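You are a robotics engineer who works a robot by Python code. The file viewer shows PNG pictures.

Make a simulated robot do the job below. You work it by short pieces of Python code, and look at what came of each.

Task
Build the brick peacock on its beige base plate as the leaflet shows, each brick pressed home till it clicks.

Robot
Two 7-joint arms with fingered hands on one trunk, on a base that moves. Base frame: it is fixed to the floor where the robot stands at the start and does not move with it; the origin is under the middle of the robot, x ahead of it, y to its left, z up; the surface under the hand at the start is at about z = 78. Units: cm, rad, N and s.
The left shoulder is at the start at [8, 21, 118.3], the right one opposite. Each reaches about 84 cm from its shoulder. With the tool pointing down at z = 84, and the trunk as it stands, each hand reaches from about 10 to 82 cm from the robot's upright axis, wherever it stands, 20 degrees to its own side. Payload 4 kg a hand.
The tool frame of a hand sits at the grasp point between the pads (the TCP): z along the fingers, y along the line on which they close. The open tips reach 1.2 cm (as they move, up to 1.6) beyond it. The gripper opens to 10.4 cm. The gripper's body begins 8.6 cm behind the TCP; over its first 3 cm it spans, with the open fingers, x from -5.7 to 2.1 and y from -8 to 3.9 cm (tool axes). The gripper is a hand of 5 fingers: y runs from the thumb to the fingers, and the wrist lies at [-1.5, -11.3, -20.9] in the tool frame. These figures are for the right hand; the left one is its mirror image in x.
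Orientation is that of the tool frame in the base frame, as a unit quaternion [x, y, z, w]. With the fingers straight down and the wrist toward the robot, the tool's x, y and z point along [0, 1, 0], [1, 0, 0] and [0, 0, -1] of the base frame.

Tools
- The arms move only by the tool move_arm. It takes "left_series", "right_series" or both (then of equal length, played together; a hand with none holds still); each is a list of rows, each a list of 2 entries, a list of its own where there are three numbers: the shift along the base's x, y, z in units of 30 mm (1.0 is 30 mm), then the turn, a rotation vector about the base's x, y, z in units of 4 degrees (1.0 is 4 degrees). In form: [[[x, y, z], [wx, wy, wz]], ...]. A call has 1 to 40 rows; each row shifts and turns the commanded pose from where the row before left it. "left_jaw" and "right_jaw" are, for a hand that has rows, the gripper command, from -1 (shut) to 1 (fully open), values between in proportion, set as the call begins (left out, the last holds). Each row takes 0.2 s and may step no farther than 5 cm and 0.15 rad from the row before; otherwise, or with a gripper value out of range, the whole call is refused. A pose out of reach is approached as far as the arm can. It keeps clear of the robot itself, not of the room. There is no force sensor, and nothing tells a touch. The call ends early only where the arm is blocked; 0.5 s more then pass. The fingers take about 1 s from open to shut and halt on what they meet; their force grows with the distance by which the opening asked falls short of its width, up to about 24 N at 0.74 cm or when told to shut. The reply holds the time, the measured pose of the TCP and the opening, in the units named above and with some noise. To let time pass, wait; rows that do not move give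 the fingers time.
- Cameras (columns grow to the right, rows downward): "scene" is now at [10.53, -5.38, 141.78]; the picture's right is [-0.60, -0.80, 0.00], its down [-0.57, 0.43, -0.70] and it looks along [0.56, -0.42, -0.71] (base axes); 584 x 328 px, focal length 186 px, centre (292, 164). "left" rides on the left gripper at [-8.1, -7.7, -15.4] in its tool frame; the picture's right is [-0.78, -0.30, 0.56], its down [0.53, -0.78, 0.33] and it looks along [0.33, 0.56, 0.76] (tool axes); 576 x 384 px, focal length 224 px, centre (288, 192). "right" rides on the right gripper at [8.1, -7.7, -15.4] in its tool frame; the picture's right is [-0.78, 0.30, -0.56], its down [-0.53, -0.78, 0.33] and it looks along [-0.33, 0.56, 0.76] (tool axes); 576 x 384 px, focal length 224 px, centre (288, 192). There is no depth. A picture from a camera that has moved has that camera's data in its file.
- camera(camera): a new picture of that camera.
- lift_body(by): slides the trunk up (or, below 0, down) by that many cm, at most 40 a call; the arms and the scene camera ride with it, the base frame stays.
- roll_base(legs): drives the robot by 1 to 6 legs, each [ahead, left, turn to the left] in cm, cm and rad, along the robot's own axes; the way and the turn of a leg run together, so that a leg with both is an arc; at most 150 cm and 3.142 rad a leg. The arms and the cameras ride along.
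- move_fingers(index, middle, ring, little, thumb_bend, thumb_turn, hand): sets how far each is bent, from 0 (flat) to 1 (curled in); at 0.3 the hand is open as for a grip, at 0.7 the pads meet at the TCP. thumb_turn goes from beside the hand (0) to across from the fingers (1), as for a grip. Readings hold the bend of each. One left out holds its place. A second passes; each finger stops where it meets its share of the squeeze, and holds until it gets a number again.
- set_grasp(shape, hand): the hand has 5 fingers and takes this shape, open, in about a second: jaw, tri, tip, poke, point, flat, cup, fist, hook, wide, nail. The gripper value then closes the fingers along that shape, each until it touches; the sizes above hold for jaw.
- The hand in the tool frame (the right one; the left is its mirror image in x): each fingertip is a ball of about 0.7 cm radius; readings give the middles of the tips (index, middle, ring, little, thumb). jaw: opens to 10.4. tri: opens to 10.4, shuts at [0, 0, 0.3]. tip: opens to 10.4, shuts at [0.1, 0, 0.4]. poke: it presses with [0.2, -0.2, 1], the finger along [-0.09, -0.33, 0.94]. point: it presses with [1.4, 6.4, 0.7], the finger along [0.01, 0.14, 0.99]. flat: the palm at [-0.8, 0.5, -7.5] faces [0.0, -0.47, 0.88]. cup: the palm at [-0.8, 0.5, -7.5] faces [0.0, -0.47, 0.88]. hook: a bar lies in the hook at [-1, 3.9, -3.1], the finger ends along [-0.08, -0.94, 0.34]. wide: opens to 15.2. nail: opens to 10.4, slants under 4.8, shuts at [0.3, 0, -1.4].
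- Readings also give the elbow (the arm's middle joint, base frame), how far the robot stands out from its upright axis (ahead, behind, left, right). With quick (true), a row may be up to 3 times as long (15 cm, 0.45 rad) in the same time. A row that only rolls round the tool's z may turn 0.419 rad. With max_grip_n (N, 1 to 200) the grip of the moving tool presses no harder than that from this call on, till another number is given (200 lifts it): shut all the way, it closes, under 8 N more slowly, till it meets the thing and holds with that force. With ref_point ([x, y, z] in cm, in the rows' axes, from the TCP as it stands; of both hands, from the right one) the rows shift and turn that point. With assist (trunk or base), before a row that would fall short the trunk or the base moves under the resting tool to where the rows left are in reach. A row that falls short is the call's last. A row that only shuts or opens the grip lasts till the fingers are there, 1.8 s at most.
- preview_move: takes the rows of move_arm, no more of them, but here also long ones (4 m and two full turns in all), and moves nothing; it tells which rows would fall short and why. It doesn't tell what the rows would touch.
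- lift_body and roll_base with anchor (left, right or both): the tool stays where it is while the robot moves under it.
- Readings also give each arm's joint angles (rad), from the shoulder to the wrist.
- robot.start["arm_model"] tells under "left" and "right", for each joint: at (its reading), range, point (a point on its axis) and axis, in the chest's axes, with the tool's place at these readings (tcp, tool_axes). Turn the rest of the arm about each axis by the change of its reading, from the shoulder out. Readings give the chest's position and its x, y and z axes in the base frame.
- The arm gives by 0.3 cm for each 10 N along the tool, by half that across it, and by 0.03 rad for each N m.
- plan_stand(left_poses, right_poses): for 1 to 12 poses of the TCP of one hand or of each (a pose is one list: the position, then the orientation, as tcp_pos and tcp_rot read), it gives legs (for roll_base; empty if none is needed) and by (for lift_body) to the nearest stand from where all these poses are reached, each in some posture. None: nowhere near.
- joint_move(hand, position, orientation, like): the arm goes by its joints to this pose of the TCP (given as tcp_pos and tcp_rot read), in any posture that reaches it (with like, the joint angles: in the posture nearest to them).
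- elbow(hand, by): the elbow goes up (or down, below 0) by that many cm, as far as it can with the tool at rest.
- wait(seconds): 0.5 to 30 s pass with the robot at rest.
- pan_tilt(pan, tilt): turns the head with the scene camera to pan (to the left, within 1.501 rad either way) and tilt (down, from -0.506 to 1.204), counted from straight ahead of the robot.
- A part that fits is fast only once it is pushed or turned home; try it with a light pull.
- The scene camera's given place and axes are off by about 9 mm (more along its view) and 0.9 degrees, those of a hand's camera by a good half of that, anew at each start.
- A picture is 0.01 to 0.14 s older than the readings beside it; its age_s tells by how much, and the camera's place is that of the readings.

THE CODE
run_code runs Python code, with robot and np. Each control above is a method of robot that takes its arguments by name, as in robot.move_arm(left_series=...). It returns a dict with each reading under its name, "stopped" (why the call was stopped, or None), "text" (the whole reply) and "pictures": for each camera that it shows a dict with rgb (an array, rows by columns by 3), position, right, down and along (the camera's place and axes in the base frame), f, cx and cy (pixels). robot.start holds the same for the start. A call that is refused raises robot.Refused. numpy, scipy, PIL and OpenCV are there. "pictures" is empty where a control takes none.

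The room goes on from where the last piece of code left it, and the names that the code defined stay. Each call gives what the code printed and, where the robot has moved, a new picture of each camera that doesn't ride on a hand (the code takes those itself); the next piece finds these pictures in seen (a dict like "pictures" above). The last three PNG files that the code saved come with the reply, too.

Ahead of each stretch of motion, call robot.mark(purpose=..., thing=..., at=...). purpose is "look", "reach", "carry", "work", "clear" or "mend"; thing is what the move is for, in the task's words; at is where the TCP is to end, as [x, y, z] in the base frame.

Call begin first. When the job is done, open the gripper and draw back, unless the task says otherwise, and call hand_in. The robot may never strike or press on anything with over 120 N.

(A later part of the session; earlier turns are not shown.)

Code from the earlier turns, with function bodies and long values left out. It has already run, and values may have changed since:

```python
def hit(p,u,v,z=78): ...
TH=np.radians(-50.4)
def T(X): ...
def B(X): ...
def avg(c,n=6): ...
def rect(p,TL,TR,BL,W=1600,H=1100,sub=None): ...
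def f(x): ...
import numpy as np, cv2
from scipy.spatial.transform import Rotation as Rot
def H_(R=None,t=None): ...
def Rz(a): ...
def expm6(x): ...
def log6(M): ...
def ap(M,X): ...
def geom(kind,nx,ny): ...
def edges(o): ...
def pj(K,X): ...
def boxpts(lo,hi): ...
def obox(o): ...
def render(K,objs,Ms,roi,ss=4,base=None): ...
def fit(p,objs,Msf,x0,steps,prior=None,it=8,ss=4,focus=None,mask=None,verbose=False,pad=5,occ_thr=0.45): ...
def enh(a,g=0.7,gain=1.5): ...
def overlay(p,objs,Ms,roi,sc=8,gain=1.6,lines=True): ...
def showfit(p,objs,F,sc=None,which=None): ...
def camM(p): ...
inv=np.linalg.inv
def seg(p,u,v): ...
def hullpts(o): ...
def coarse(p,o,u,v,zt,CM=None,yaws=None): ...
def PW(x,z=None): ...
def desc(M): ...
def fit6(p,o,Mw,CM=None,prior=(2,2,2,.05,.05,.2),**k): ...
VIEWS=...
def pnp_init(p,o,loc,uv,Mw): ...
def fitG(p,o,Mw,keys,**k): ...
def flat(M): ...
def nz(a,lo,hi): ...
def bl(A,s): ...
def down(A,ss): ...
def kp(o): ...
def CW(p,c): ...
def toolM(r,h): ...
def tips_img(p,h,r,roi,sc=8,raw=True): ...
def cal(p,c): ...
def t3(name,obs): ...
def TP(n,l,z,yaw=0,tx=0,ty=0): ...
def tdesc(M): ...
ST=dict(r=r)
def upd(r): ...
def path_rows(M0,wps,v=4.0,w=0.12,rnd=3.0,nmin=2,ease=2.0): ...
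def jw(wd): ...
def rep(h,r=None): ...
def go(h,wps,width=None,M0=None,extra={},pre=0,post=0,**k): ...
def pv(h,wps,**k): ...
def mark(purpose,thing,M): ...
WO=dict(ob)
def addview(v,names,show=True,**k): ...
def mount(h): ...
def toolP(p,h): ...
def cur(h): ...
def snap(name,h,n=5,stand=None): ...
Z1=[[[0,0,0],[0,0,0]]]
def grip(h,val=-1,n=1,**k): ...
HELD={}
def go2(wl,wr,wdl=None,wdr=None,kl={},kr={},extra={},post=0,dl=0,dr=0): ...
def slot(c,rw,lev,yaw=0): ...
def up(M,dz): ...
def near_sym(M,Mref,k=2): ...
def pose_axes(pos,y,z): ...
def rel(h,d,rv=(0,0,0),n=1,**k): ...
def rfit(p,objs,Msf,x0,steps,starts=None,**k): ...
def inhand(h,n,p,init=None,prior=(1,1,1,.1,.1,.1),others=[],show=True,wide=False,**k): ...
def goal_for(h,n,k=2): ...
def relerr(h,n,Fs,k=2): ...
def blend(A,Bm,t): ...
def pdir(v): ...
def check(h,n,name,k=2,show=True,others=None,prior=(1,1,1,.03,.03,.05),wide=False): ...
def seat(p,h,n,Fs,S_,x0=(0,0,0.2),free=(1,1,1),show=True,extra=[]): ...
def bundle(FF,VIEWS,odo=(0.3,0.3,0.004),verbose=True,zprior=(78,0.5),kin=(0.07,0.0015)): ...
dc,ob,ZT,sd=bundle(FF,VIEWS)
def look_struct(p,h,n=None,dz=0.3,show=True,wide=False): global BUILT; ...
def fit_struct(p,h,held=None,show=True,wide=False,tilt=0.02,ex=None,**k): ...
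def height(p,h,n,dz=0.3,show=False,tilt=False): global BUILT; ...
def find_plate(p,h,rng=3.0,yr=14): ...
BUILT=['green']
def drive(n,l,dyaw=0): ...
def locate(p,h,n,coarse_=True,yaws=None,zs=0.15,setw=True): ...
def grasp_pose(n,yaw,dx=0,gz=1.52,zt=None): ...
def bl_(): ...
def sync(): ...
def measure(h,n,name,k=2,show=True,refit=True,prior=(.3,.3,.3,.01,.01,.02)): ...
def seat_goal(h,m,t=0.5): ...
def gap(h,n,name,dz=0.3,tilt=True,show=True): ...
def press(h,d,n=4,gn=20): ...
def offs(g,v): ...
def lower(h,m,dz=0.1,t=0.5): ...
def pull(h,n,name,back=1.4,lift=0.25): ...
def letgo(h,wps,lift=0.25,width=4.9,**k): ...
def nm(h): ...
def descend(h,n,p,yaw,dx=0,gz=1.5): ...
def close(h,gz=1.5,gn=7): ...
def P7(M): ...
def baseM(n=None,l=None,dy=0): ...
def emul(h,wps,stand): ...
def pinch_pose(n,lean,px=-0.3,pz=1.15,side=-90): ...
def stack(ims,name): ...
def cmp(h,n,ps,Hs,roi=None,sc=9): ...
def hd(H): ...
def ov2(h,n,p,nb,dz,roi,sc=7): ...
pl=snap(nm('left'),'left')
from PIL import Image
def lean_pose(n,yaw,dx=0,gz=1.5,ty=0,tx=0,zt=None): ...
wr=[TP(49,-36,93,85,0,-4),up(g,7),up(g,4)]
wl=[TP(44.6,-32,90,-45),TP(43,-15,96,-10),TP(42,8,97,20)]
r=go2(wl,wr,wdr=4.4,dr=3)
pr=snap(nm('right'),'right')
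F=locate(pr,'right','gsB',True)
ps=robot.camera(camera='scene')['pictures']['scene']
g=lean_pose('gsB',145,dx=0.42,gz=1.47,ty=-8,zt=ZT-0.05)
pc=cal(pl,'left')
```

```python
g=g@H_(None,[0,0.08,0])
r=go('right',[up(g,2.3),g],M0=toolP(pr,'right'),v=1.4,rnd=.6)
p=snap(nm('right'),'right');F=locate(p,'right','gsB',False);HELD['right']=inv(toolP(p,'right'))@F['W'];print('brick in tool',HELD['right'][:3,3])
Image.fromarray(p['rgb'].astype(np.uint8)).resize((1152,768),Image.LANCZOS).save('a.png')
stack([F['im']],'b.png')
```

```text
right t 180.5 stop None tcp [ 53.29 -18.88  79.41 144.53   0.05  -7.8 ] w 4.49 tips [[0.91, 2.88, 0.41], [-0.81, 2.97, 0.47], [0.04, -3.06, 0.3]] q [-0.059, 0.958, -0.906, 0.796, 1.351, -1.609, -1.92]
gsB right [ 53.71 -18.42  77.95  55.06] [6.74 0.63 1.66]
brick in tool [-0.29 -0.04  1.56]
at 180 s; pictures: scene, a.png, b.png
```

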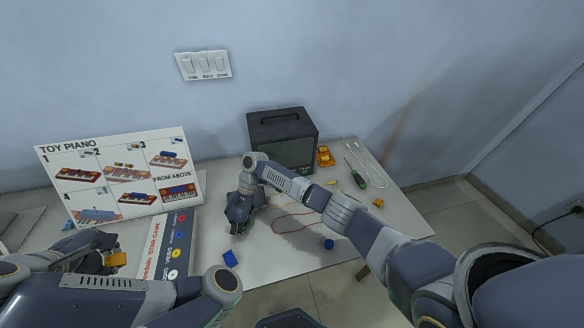

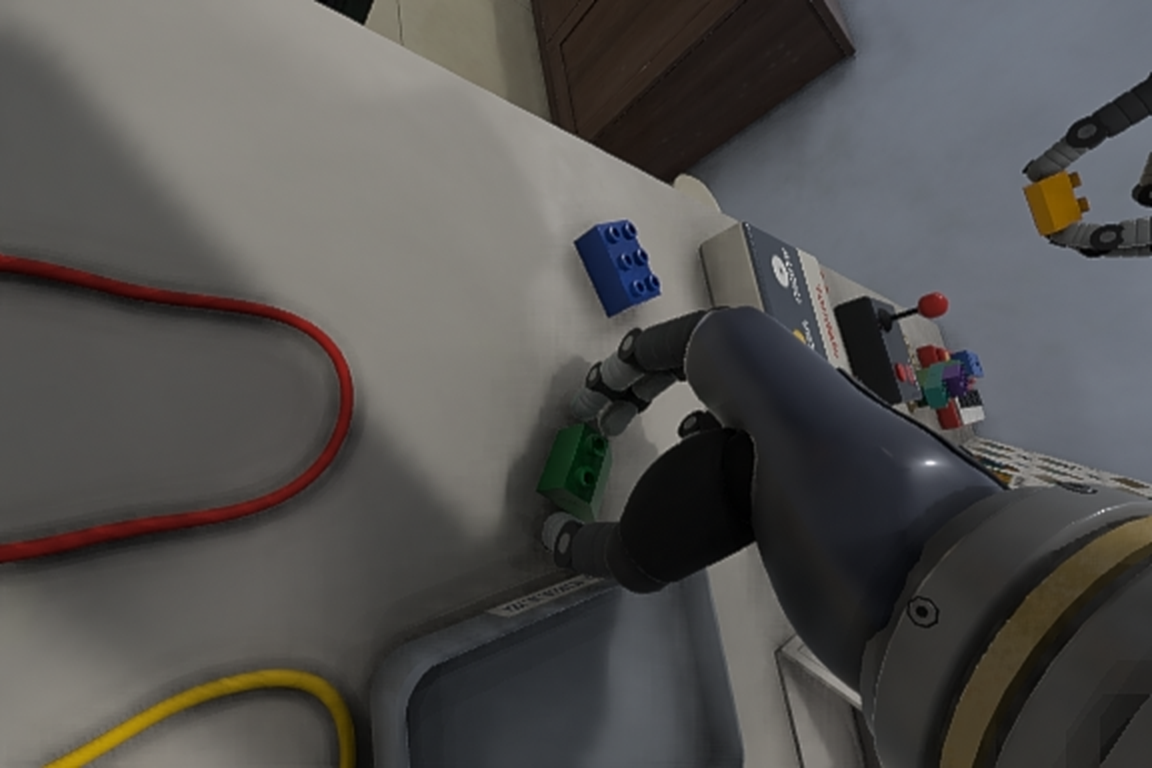

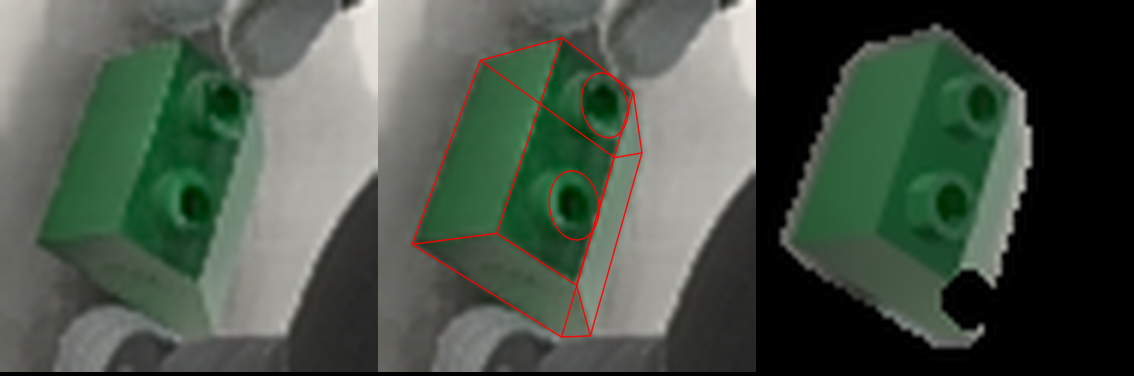

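```python
close('right',gz=1.44)
mark('carry','green slope brick',up(cur('right'),3.5))
rel('right',[0,0,3.5],n=3)
p=snap(nm('right'),'right');F=inhand('right','gsB',p,wide=True)
Image.fromarray(p['rgb'].astype(np.uint8)).resize((1152,768),Image.LANCZOS).save('a.png')
ST['yawpref']=19
gR=goal_for('right','gsB',1);gL=goal_for('left','yA',1);print(tdesc(gR),tdesc(gL))
```

```text
right t 182.4 stop None tcp [ 53.3  -18.95  79.38 144.43  -0.07  -7.81] w 2.75 tips [[0.77, 2.0, 0.4], [-0.79, 2.03, 0.34], [0.03, -2.25, 0.32]] q [-0.059, 0.96, -0.904, 0.792, 1.353, -1.611, -1.922]
right t 183.4 stop None tcp [ 53.36 -18.94  82.98 144.42   0.05  -7.92] w 2.72 tips [[0.77, 2.0, 0.4], [-0.79, 2.03, 0.34], [0.03, -2.25, 0.32]] q [-0.03, 0.997, -0.918, 0.878, 1.386, -1.658, -1.843]
in hand [-0.35  0.01  1.6 ] ypr [-90.49   7.87   0.72] world [ 53.72 -18.53  81.49  53.88  -0.12   0.8 ] [7.37 0.74 1.38]
[50.85 50.32 83.93 20.11  0.79 -7.87] [49.87 53.03 86.05 19.34 -1.34  0.66]
at 183 s; pictures: scene, h.png, a.png
```

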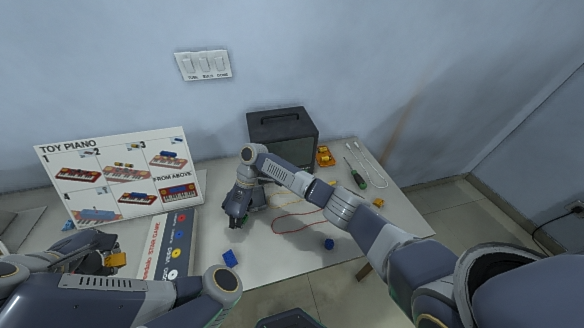

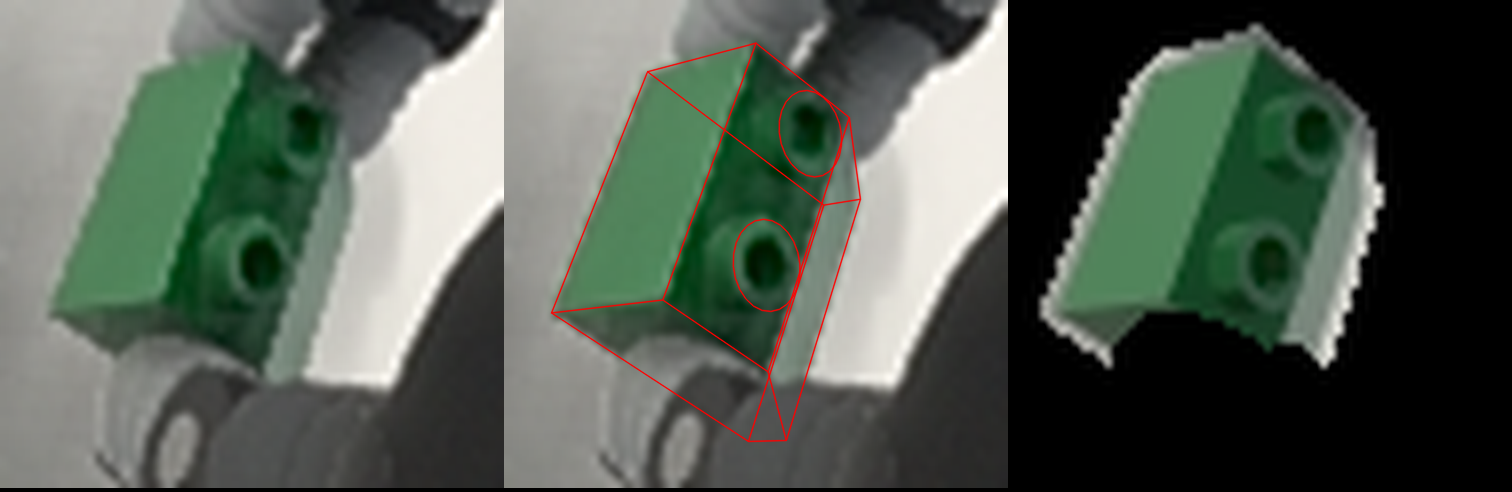

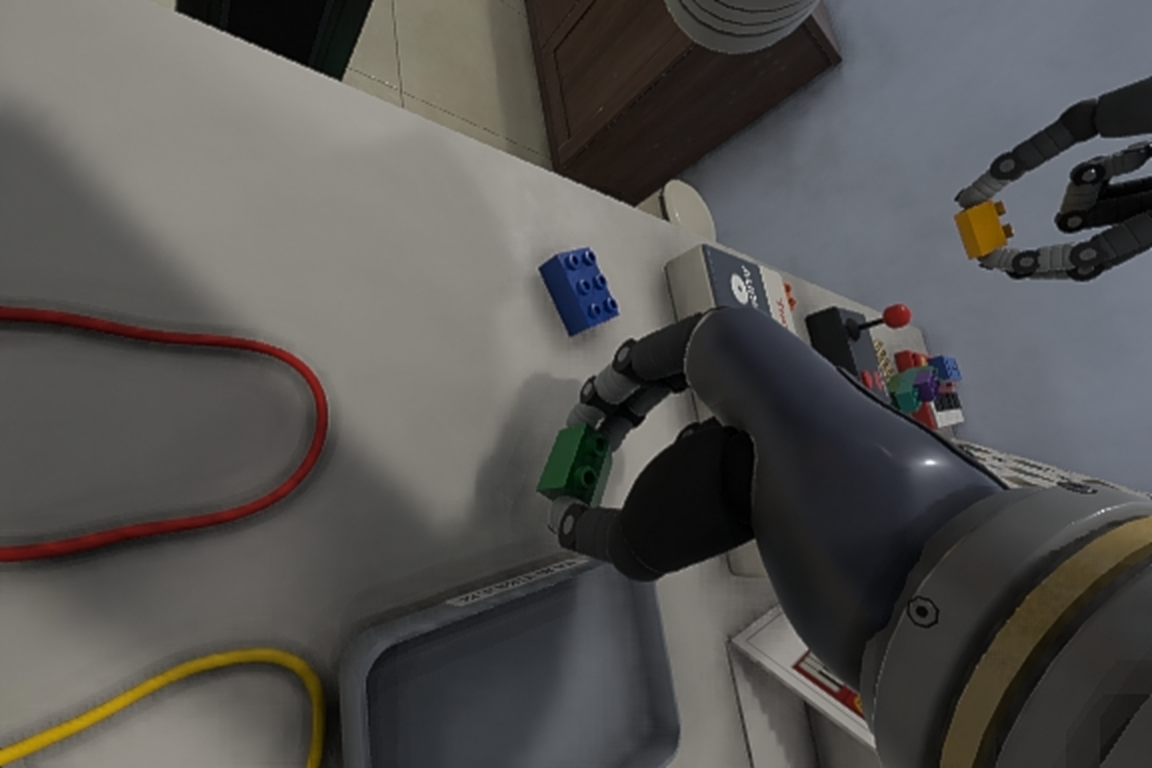

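```python
wr=[TP(52,-19.5,90,135,0,-8),TP(50,-21,94,80,0,-8),TP(50.5,-21,94,20,0,-8)]
wl=[TP(43,13,97,20)]
pv('right',wr)
for st in [(7,38,0),(3,38,0)]:
    emul('right',[TP(50,41,94,80),TP(50.5,41,94,20,0,-8),up(gR,4),gR,up(gR,-1.5)],st)
    emul('left',[up(gL,8),gL,up(gL,-1.5)],st)
for k in ['L66','L72','R54','R58']:
    x=VIEWS[k][0]['r']['robot x, y, heading'];print(k,T([x[0],x[1],0])[:2],np.degrees(x[2]-TH))
```

```text
every row is in reach
right fingertips at the last pose, as now bent (base frame): [[18.1, -52.6, 93.2], [17.3, -54.0, 93.5], [14.9, -53.4, 100.6], [14.2, -54.2, 101.2], [14.0, -51.1, 93.4]]
(7, 38, 0) every row is in reach
(7, 38, 0) every row is in reach
(3, 38, 0) every row is in reach
(3, 38, 0) every row is in reach
L66 [ 7.16 39.55] -0.0775817510255257
L72 [ 7.16 39.54] -0.0775817510255257
R54 [-1.95 41.03] 0.037009808000639056
R58 [-1.95 41.03] 0.037009808000639056
at 183 s; pictures: scene
```

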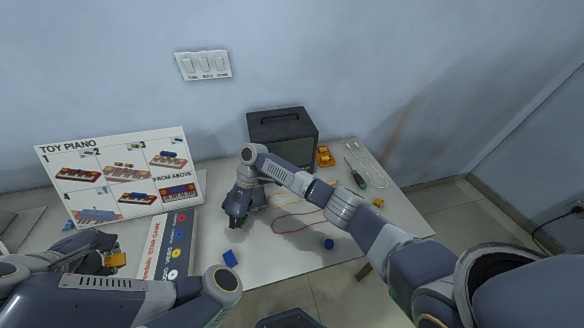

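```python
mark('carry','green slope brick',up(gR,3))
r=go2(wl,wr)
r=drive(2,38.5,0)
wps=[up(offs(gR,[0.6,0,0]),7),up(offs(gR,[0.6,0,0]),3.2)]
pv('right',wps)
ps=robot.camera(camera='scene')['pictures']['scene']
p=snap(nm('right'),'right')
Image.fromarray(p['rgb'].astype(np.uint8)).resize((1152,768),Image.LANCZOS).save('a.png')
print(tdesc(cur('left')),tdesc(cur('right')))
```

```text
left t 188.7 stop None tcp [42.87 12.85 97.05 20.05  0.53 -0.23] w 2.65 tips [[-0.78, 2.02, 0.4], [0.88, 2.02, 0.46], [-0.16, -2.14, 0.32]] q [-0.236, 0.771, 1.093, 2.269, -0.379, -2.023, -0.84]
right t 188.7 stop None tcp [ 50.51 -20.94  93.74  20.17  -0.14  -8.28] w 2.72 tips [[0.77, 2.0, 0.4], [-0.79, 2.03, 0.34], [0.03, -2.25, 0.32]] q [-0.052, 0.75, -0.913, 1.843, 0.12, -1.838, 0.616]
base [ 1.68 38.18] 0.26619292605296857 None t 192.4 w 2.65 2.72
every row is in reach
right fingertips at the last pose, as now bent (base frame): [[73.0, -7.9, 86.6], [72.2, -9.3, 86.8], [69.9, -8.7, 94.0], [69.2, -9.6, 94.5], [68.9, -6.4, 86.8]]
[37.43 75.95 97.09 20.64  0.38 -0.02] [45.29 42.23 93.75 20.77 -0.06 -8.24]
at 192 s; pictures: scene, a.png
```

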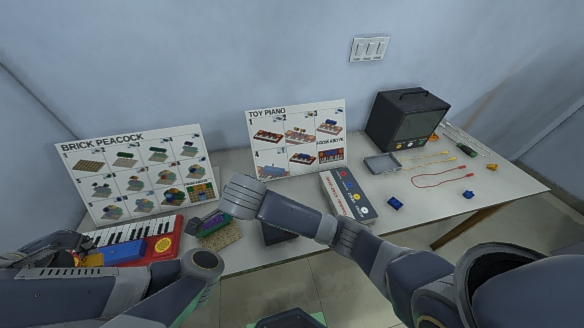

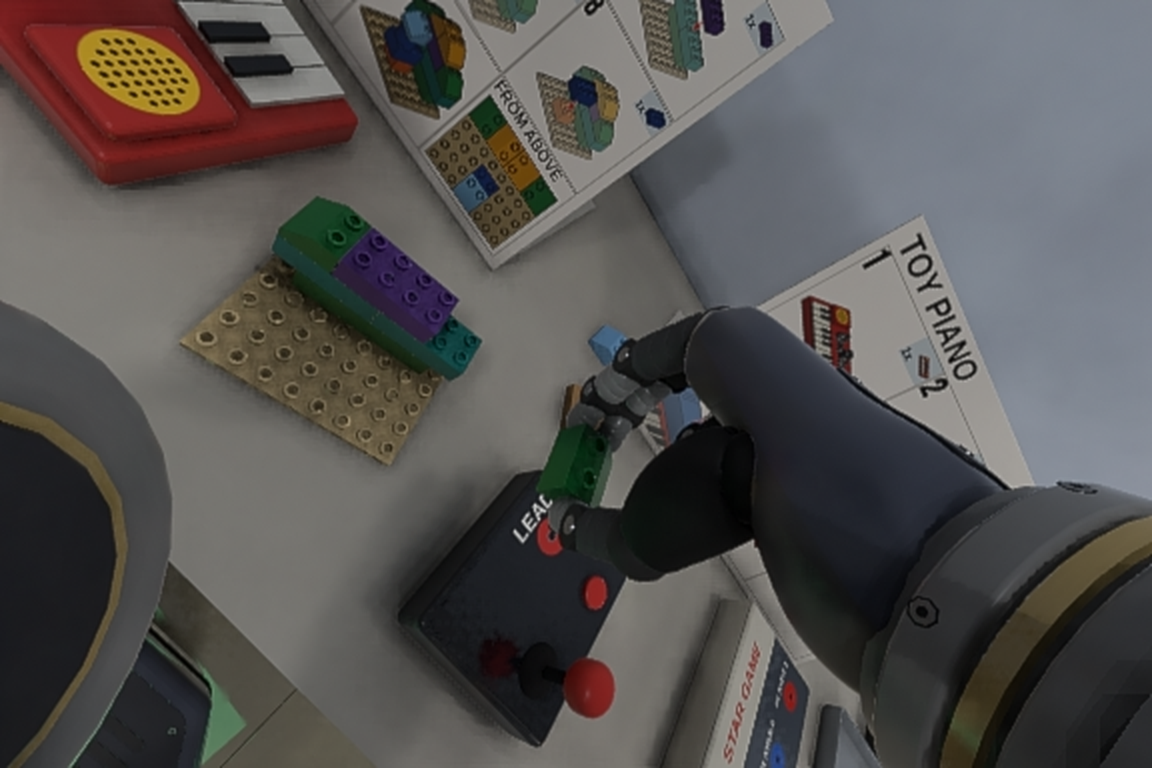

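```python
r=ST['r'];print('L elbow',T(r['left_elbow']),'R elbow',T(r['right_elbow']),'Rcam',T(p['position']))
print('L wrist',T(ap(cur('left'),[[1.5,-11.3,-20.9]])[0]),'Lcam',T(ap(cur('left'),[[-8.1,-7.7,-15.4]])[0]))
print('R cam at goal',T(ap(gR,[[8.1,-7.7,-15.4]])[0]),'wrist',T(ap(gR,[[-1.5,-11.3,-20.9]])[0]))
find_plate(p,'right');Fs=fit_struct(p,'right',held='gsB',wide=True);WO['plate']=Fs['W'];sync()
gR=goal_for('right','gsB',1);print(tdesc(gR))
```

```text
L elbow [28.6  53.24 96.22] R elbow [29.15 17.13 95.56] Rcam [ 34.47  49.09 107.82]
L wrist [ 26.45  73.43 118.06] Lcam [ 33.17  65.7  112.54]
R cam at goal [40.32 57.26 98.18] wrist [ 40.04  47.83 104.99]
coarse plate [ 34.34  46.26  53.08 -70.38]
plate [ 46.4   53.19  77.92 -70.23   0.01  -0.81] [13.16  1.26  1.28]
[50.93 50.33 83.85 20.26  1.6  -7.85]
at 192 s; pictures: f.png
```

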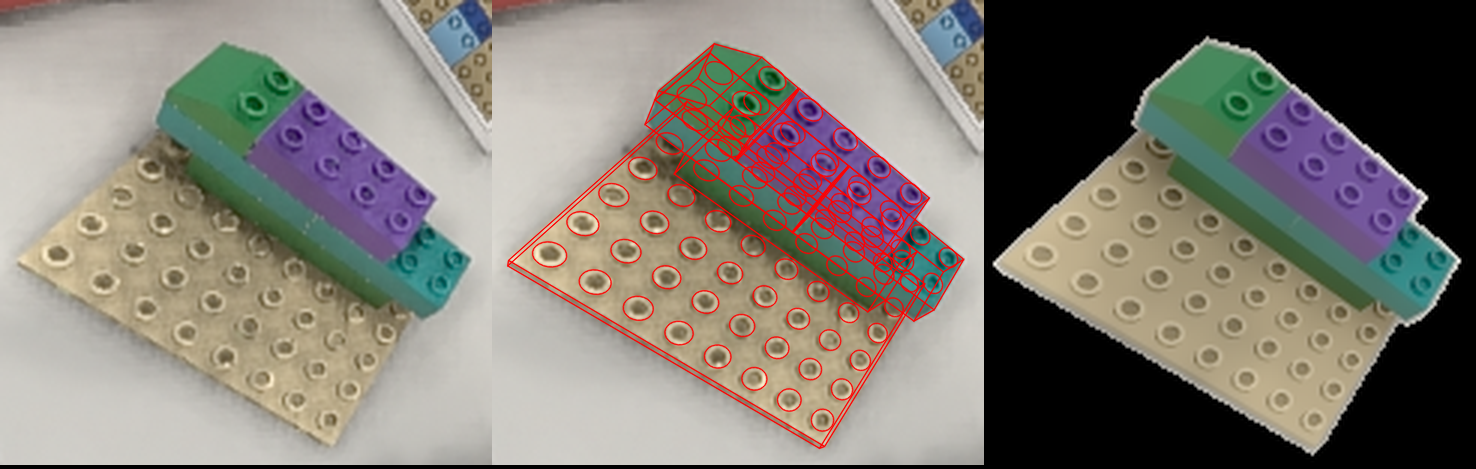

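```python
WO['plate']=flat(WO['plate']);WO['plate'][2,3]=ZT;sync()
gR=goal_for('right','gsB',1)
a=offs(gR,[0.7,0,0])
r=go('right',[up(a,6),up(a,3),up(a,1.2)],v=2.6,rnd=2.0,ease=3.0)
m=measure('right','gsB',nm('right'),k=1)
Image.fromarray(m['p']['rgb'].astype(np.uint8)).resize((1152,768),Image.LANCZOS).save('a.png')
```

```text
right t 194.5 stop None tcp [50.96 49.77 85.01 20.37  0.59 -8.13] w 2.72 tips [[0.77, 2.0, 0.4], [-0.79, 2.03, 0.34], [0.03, -2.25, 0.32]] q [-0.237, 0.78, -0.897, 1.36, 0.073, -1.477, 0.705]
plate [ 46.36  53.35  77.91 -70.3   -0.09  -0.2 ] [11.2   1.39  0.97]
brick off its slot (plate axes: right, back, up; deg): [ 0.62 -0.05  1.23  0.5  -0.2   0.11]
in hand [-0.27 -0.11  1.45] ypr [-91.85   7.26  -0.27] world [ 51.02  49.38  83.71 -71.54  -0.91  -0.5 ] [7.62 0.84 2.08]
brick off its slot (plate axes: right, back, up; deg): [ 0.52 -0.18  1.36 -0.31 -0.81 -1.24]
at 195 s; pictures: scene, f.png, a.png
```

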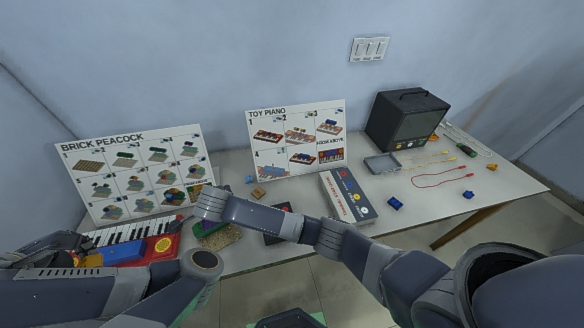

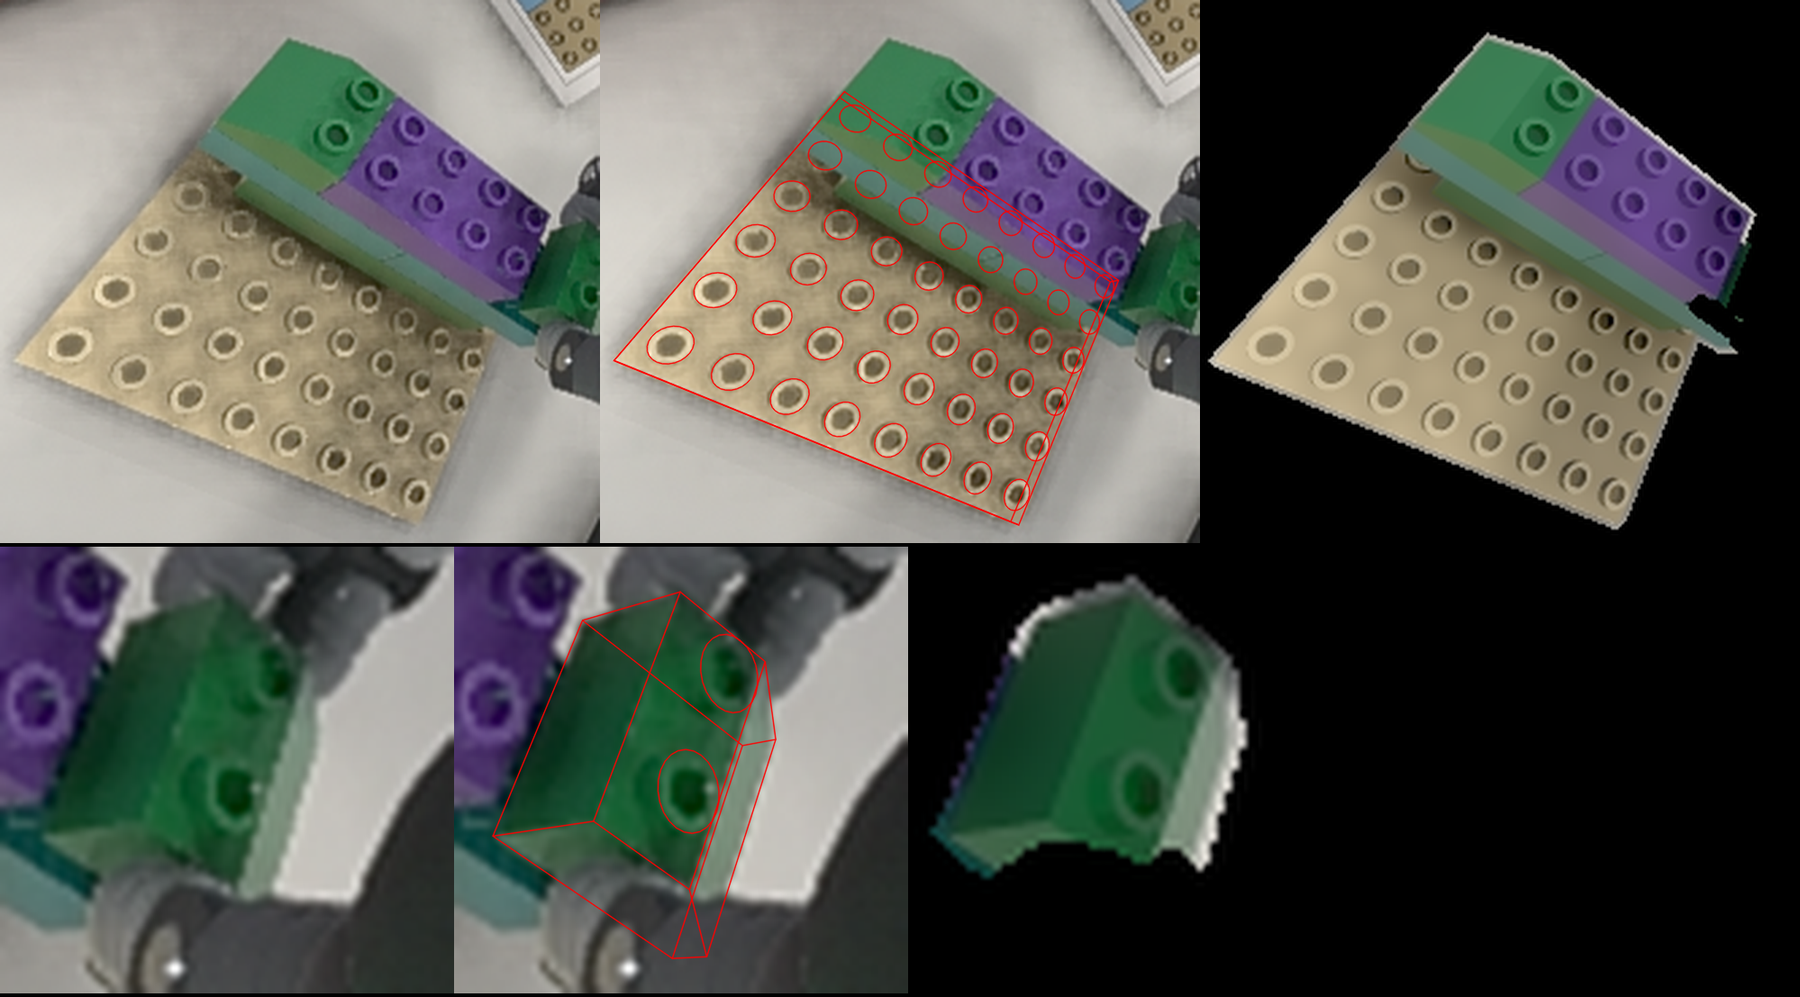

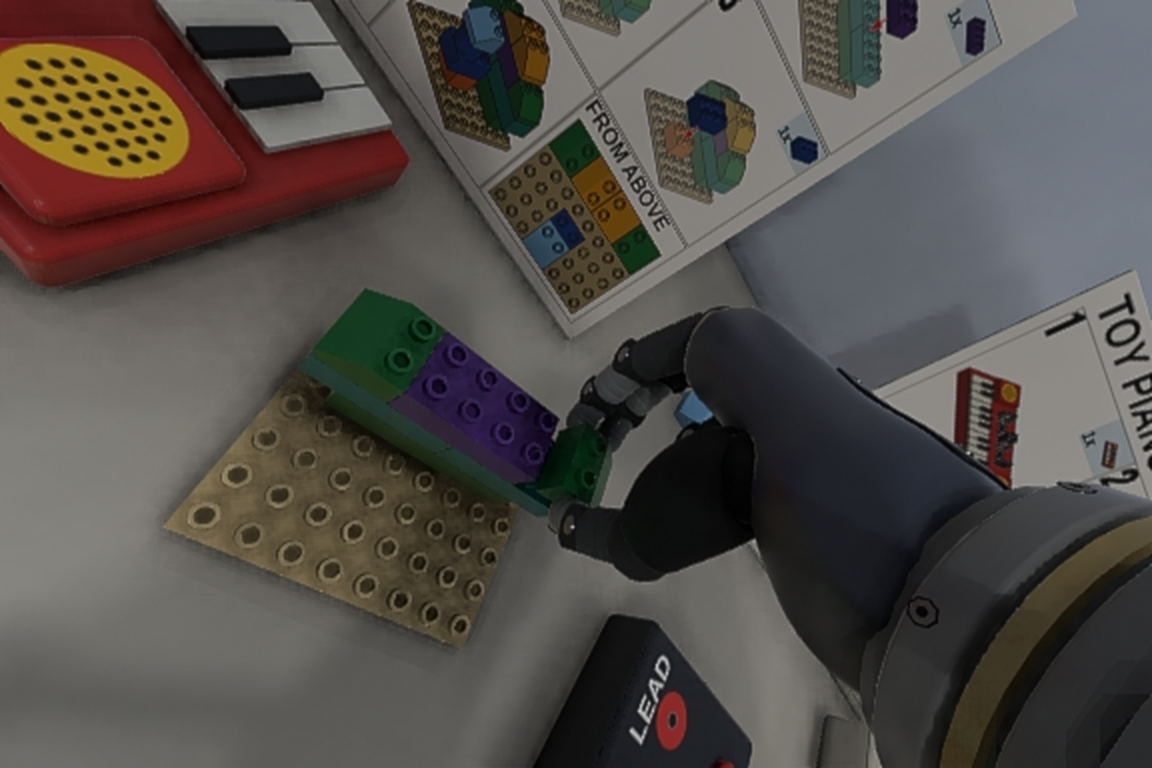

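```python
lower('right',m,dz=0.15,t=0.3)
d=gap('right','gsB',nm('right'),dz=0.3)
m2=measure('right','gsB',nm('right'),k=1)
```

```text
right t 196.2 stop None tcp [50.97 50.38 84.25 20.62  0.77 -7.51] w 2.76 tips [[0.77, 2.0, 0.4], [-0.78, 1.83, 0.44], [0.03, -2.25, 0.32]] q [-0.239, 0.785, -0.92, 1.328, 0.091, -1.443, 0.726]
plate [ 46.31  53.33  77.93 -70.22  -0.15  -0.29] [11.73  1.4   1.  ]
seat gsB [-0.    0.    0.37] [0. 0. 0.] [8.52 1.17 2.05]
  dz, tilt [ 0.42 -0.13 -1.05]
chest tilt -0.002 tool [50.9  50.4  84.16 20.64  0.71 -7.71]
plate [ 46.31  53.33  77.93 -70.22  -0.15  -0.3 ] [12.1   1.47  1.03]
brick off its slot (plate axes: right, back, up; deg): [ 0.06  0.07  0.29  0.13  0.11 -0.03]
in hand [-0.31 -0.08  1.46] ypr [-91.07   6.51   0.11] world [ 50.98  49.89  82.75 -70.41  -1.22  -0.46] [7.28 1.17 2.08]
brick off its slot (plate axes: right, back, up; deg): [ 0.02  0.01  0.39 -0.16 -1.07 -0.2 ]
at 196 s; pictures: scene, h.png, f.png
```

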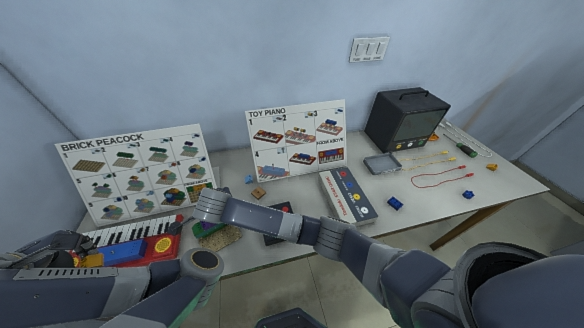

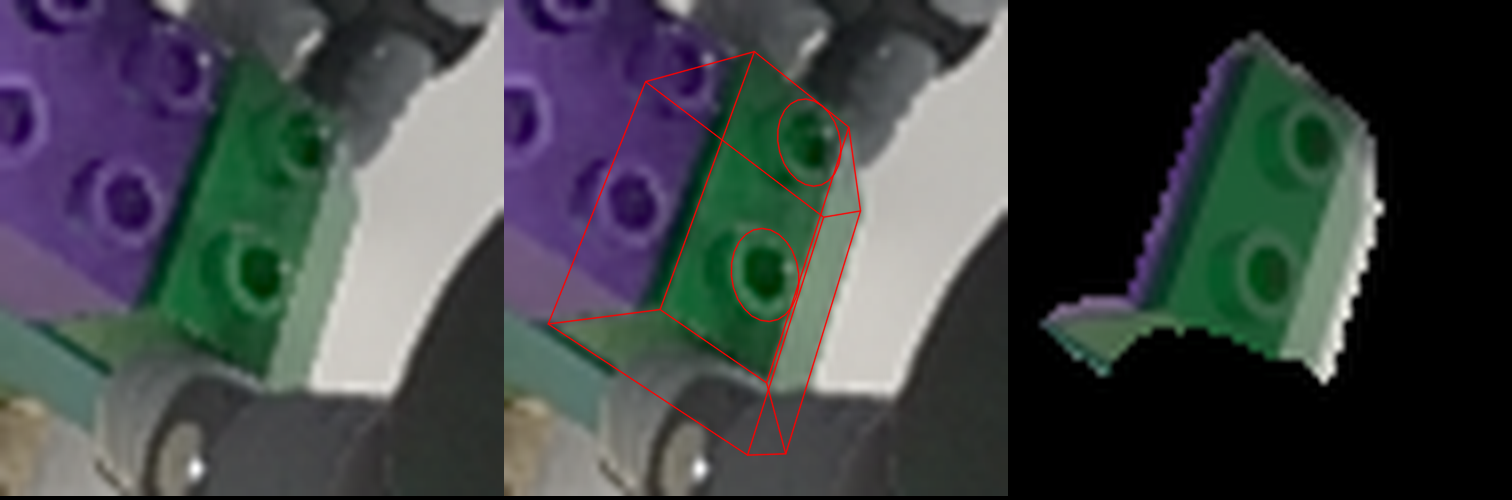

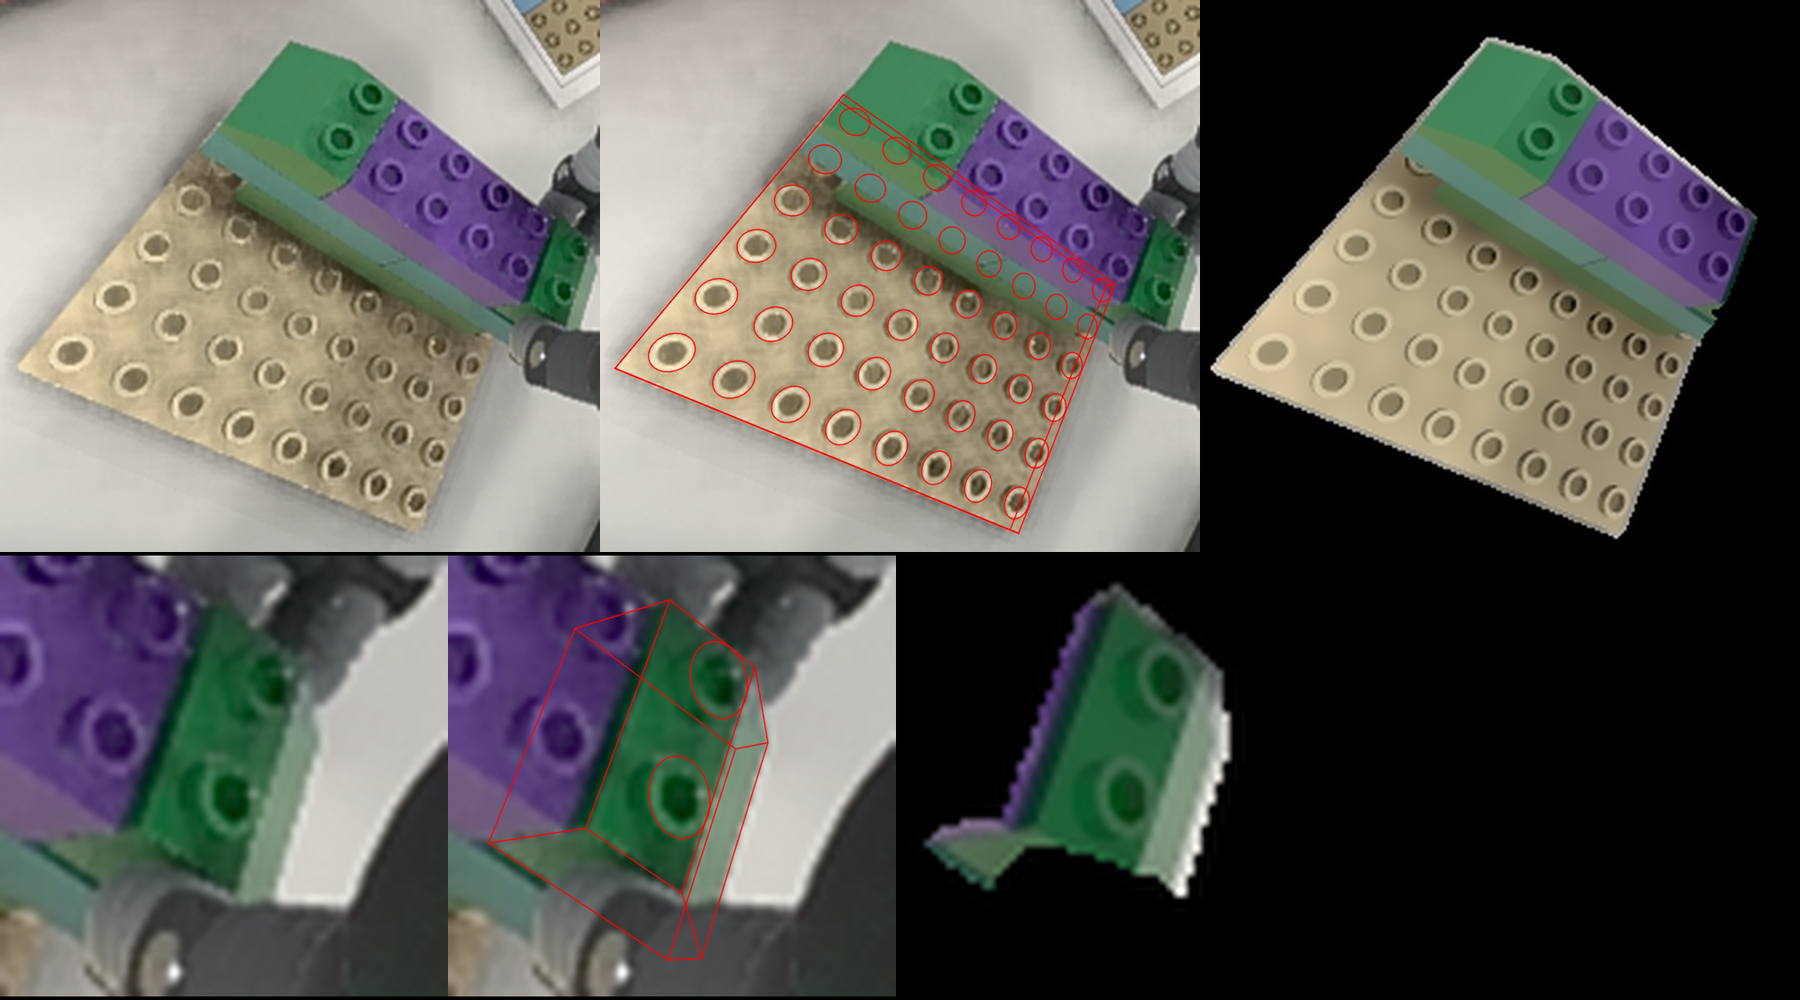

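```python
mark('work','green slope brick',up(cur('right'),-0.4))
press('right',1.3,gn=16)
d=gap('right','gsB',nm('right'),dz=0.1)
```

```text
right t 197.5 stop None tcp [51.06 50.45 83.6  20.56  0.2  -7.44] w 2.82 tips [[0.93, 1.87, 0.32], [-0.96, 1.79, 0.29], [-0.1, -2.21, 0.26]] q [-0.237, 0.773, -0.922, 1.319, 0.079, -1.419, 0.731]
plate [ 46.59  53.45  77.93 -70.25  -0.01  -0.27] [11.8   1.42  1.  ]
seat gsB [ 0.   -0.    0.06] [0. 0. 0.] [8.89 0.99 1.84]
  dz, tilt [ 0.08  0.79 -0.46]
chest tilt -0.0005 tool [51.18 50.53 83.63 20.56  0.16 -7.44]
at 198 s; pictures: scene, h.png
```

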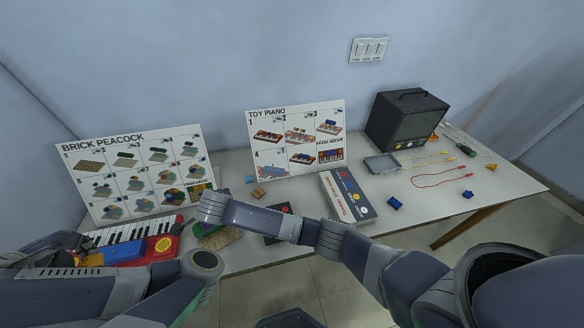

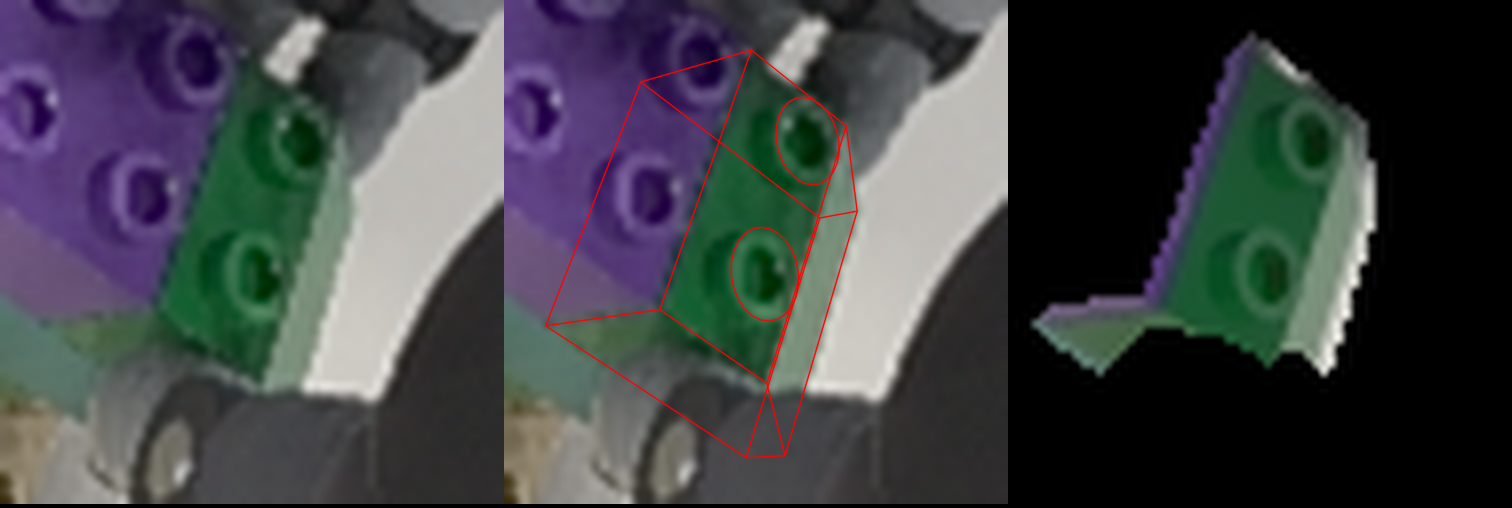

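```python
d=pull('right','gsB',nm('right'),back=1.1,lift=0.25)
p=VIEWS[list(VIEWS)[-1]][0]
Image.fromarray(p['rgb'].astype(np.uint8)[130:340,60:340]).resize((1120,840),Image.LANCZOS).save('a.png')
```

```text
right t 198.8 stop None tcp [50.95 50.29 83.97 20.61  0.95 -7.8 ] w 2.65 tips [[0.93, 1.94, 0.46], [-0.92, 1.92, 0.36], [0.0, -2.22, 0.29]] q [-0.241, 0.78, -0.915, 1.33, 0.087, -1.445, 0.723]
plate [ 46.28  53.23  78.12 -70.71  -0.71  -1.12] [11.09  1.36  1.  ]
seat gsB [ 0.   -0.    0.04] [0. 0. 0.] [8.22 0.9  1.87]
chest tilt -0.0025 tool [50.92 50.32 83.99 20.53  0.91 -7.69]
at 199 s; pictures: scene, a.png
```

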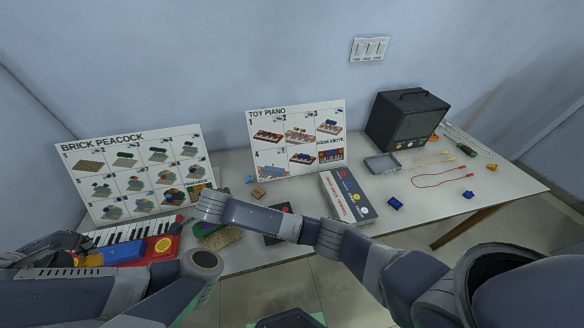

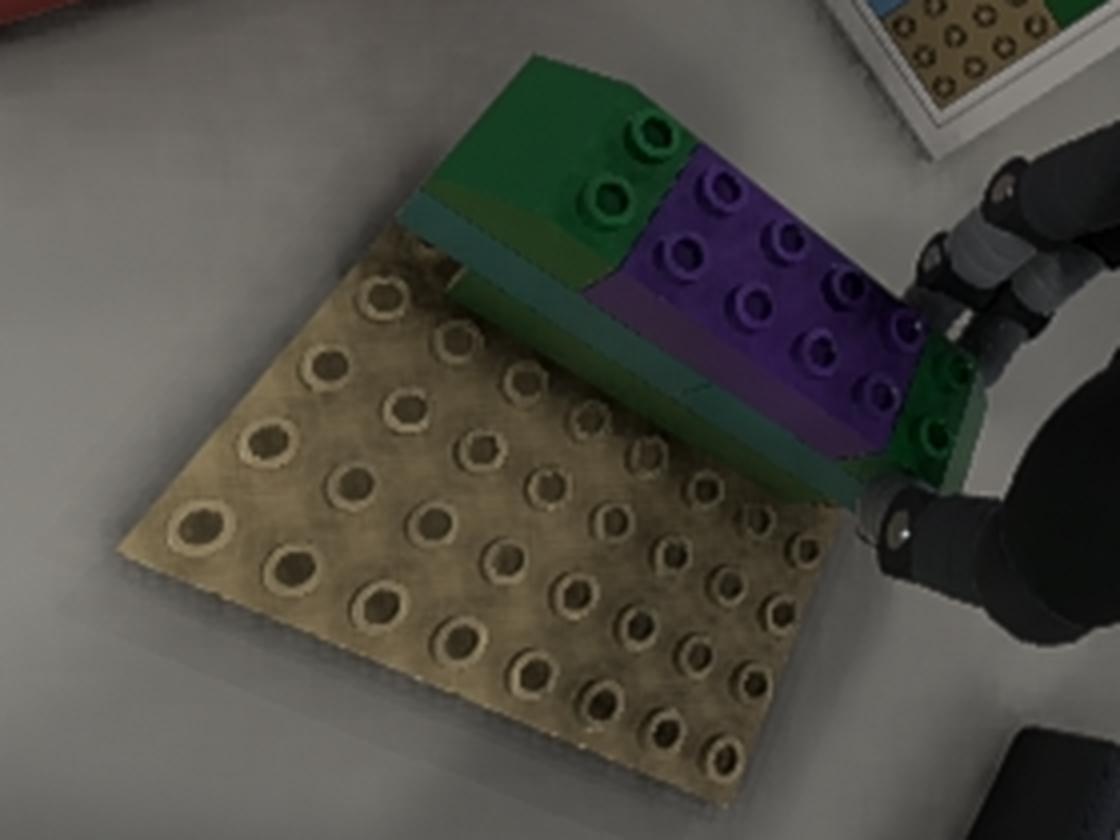

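```python
BUILT.append('gsB');WO['plate']=flat(WO['plate']);WO['plate'][2,3]=ZT;sync()
c=cur('right');c0=up(c,-0.25)
mark('clear','green slope brick',TP(46,24,96,20))
ar=[[[0,0,-0.25/3],[0,0,0]]]+Z1*3+path_rows(c0,[up(c0,5),TP(48,42,94,20,0,-4),TP(46,24,96,20)],v=3.5,rnd=2.5)
r=upd(robot.move_arm(right_series=ar,right_jaw=jw(4.9)));rep('right')
gL=goal_for('left','yA',1);print(tdesc(gL))
mark('carry','yellow slope brick',gL)
r=go('left',[up(offs(gL,[-4,-1,0]),8),up(gL,4),up(gL,1.5)],v=3.2,rnd=2.5,ease=3.0)
m=measure('left','yA',nm('left'),k=1)
Image.fromarray(m['p']['rgb'].astype(np.uint8)).resize((1152,768),Image.LANCZOS).save('a.png')
```

```text
right t 202.4 stop None tcp [45.96 23.9  95.98 19.89  0.04  0.16] w 4.87 tips [[0.92, 3.16, 0.44], [-0.99, 3.23, 0.41], [-0.02, -3.24, 0.25]] q [0.531, 0.567, -0.667, 2.108, 0.463, -1.85, 0.122]
[49.74 53.   85.97 19.01 -1.34  0.66]
left t 205.6 stop None tcp [49.79 52.92 87.49 19.06 -1.25  0.35] w 2.6 tips [[-0.91, 2.03, 0.39], [0.78, 2.03, 0.38], [-0.14, -2.23, 0.32]] q [-1.131, 0.478, 1.016, 1.901, -0.628, -1.459, 0.202]
plate [ 46.3   53.33  77.91 -70.35   0.05  -0.42] [10.64  0.98  1.04]
brick off its slot (plate axes: right, back, up; deg): [ 0.27 -0.05  1.54  0.35 -0.32 -0.37]
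in hand [-0.33 -0.05  1.61] ypr [-89.55  -0.12  -1.43] world [ 49.94  52.57  85.9  -70.53   0.25  -0.16] [7.18 2.48 1.06]
brick off its slot (plate axes: right, back, up; deg): [ 0.34 -0.08  1.66  0.27  0.2  -0.18]
at 206 s; pictures: scene, f.png, a.png
```

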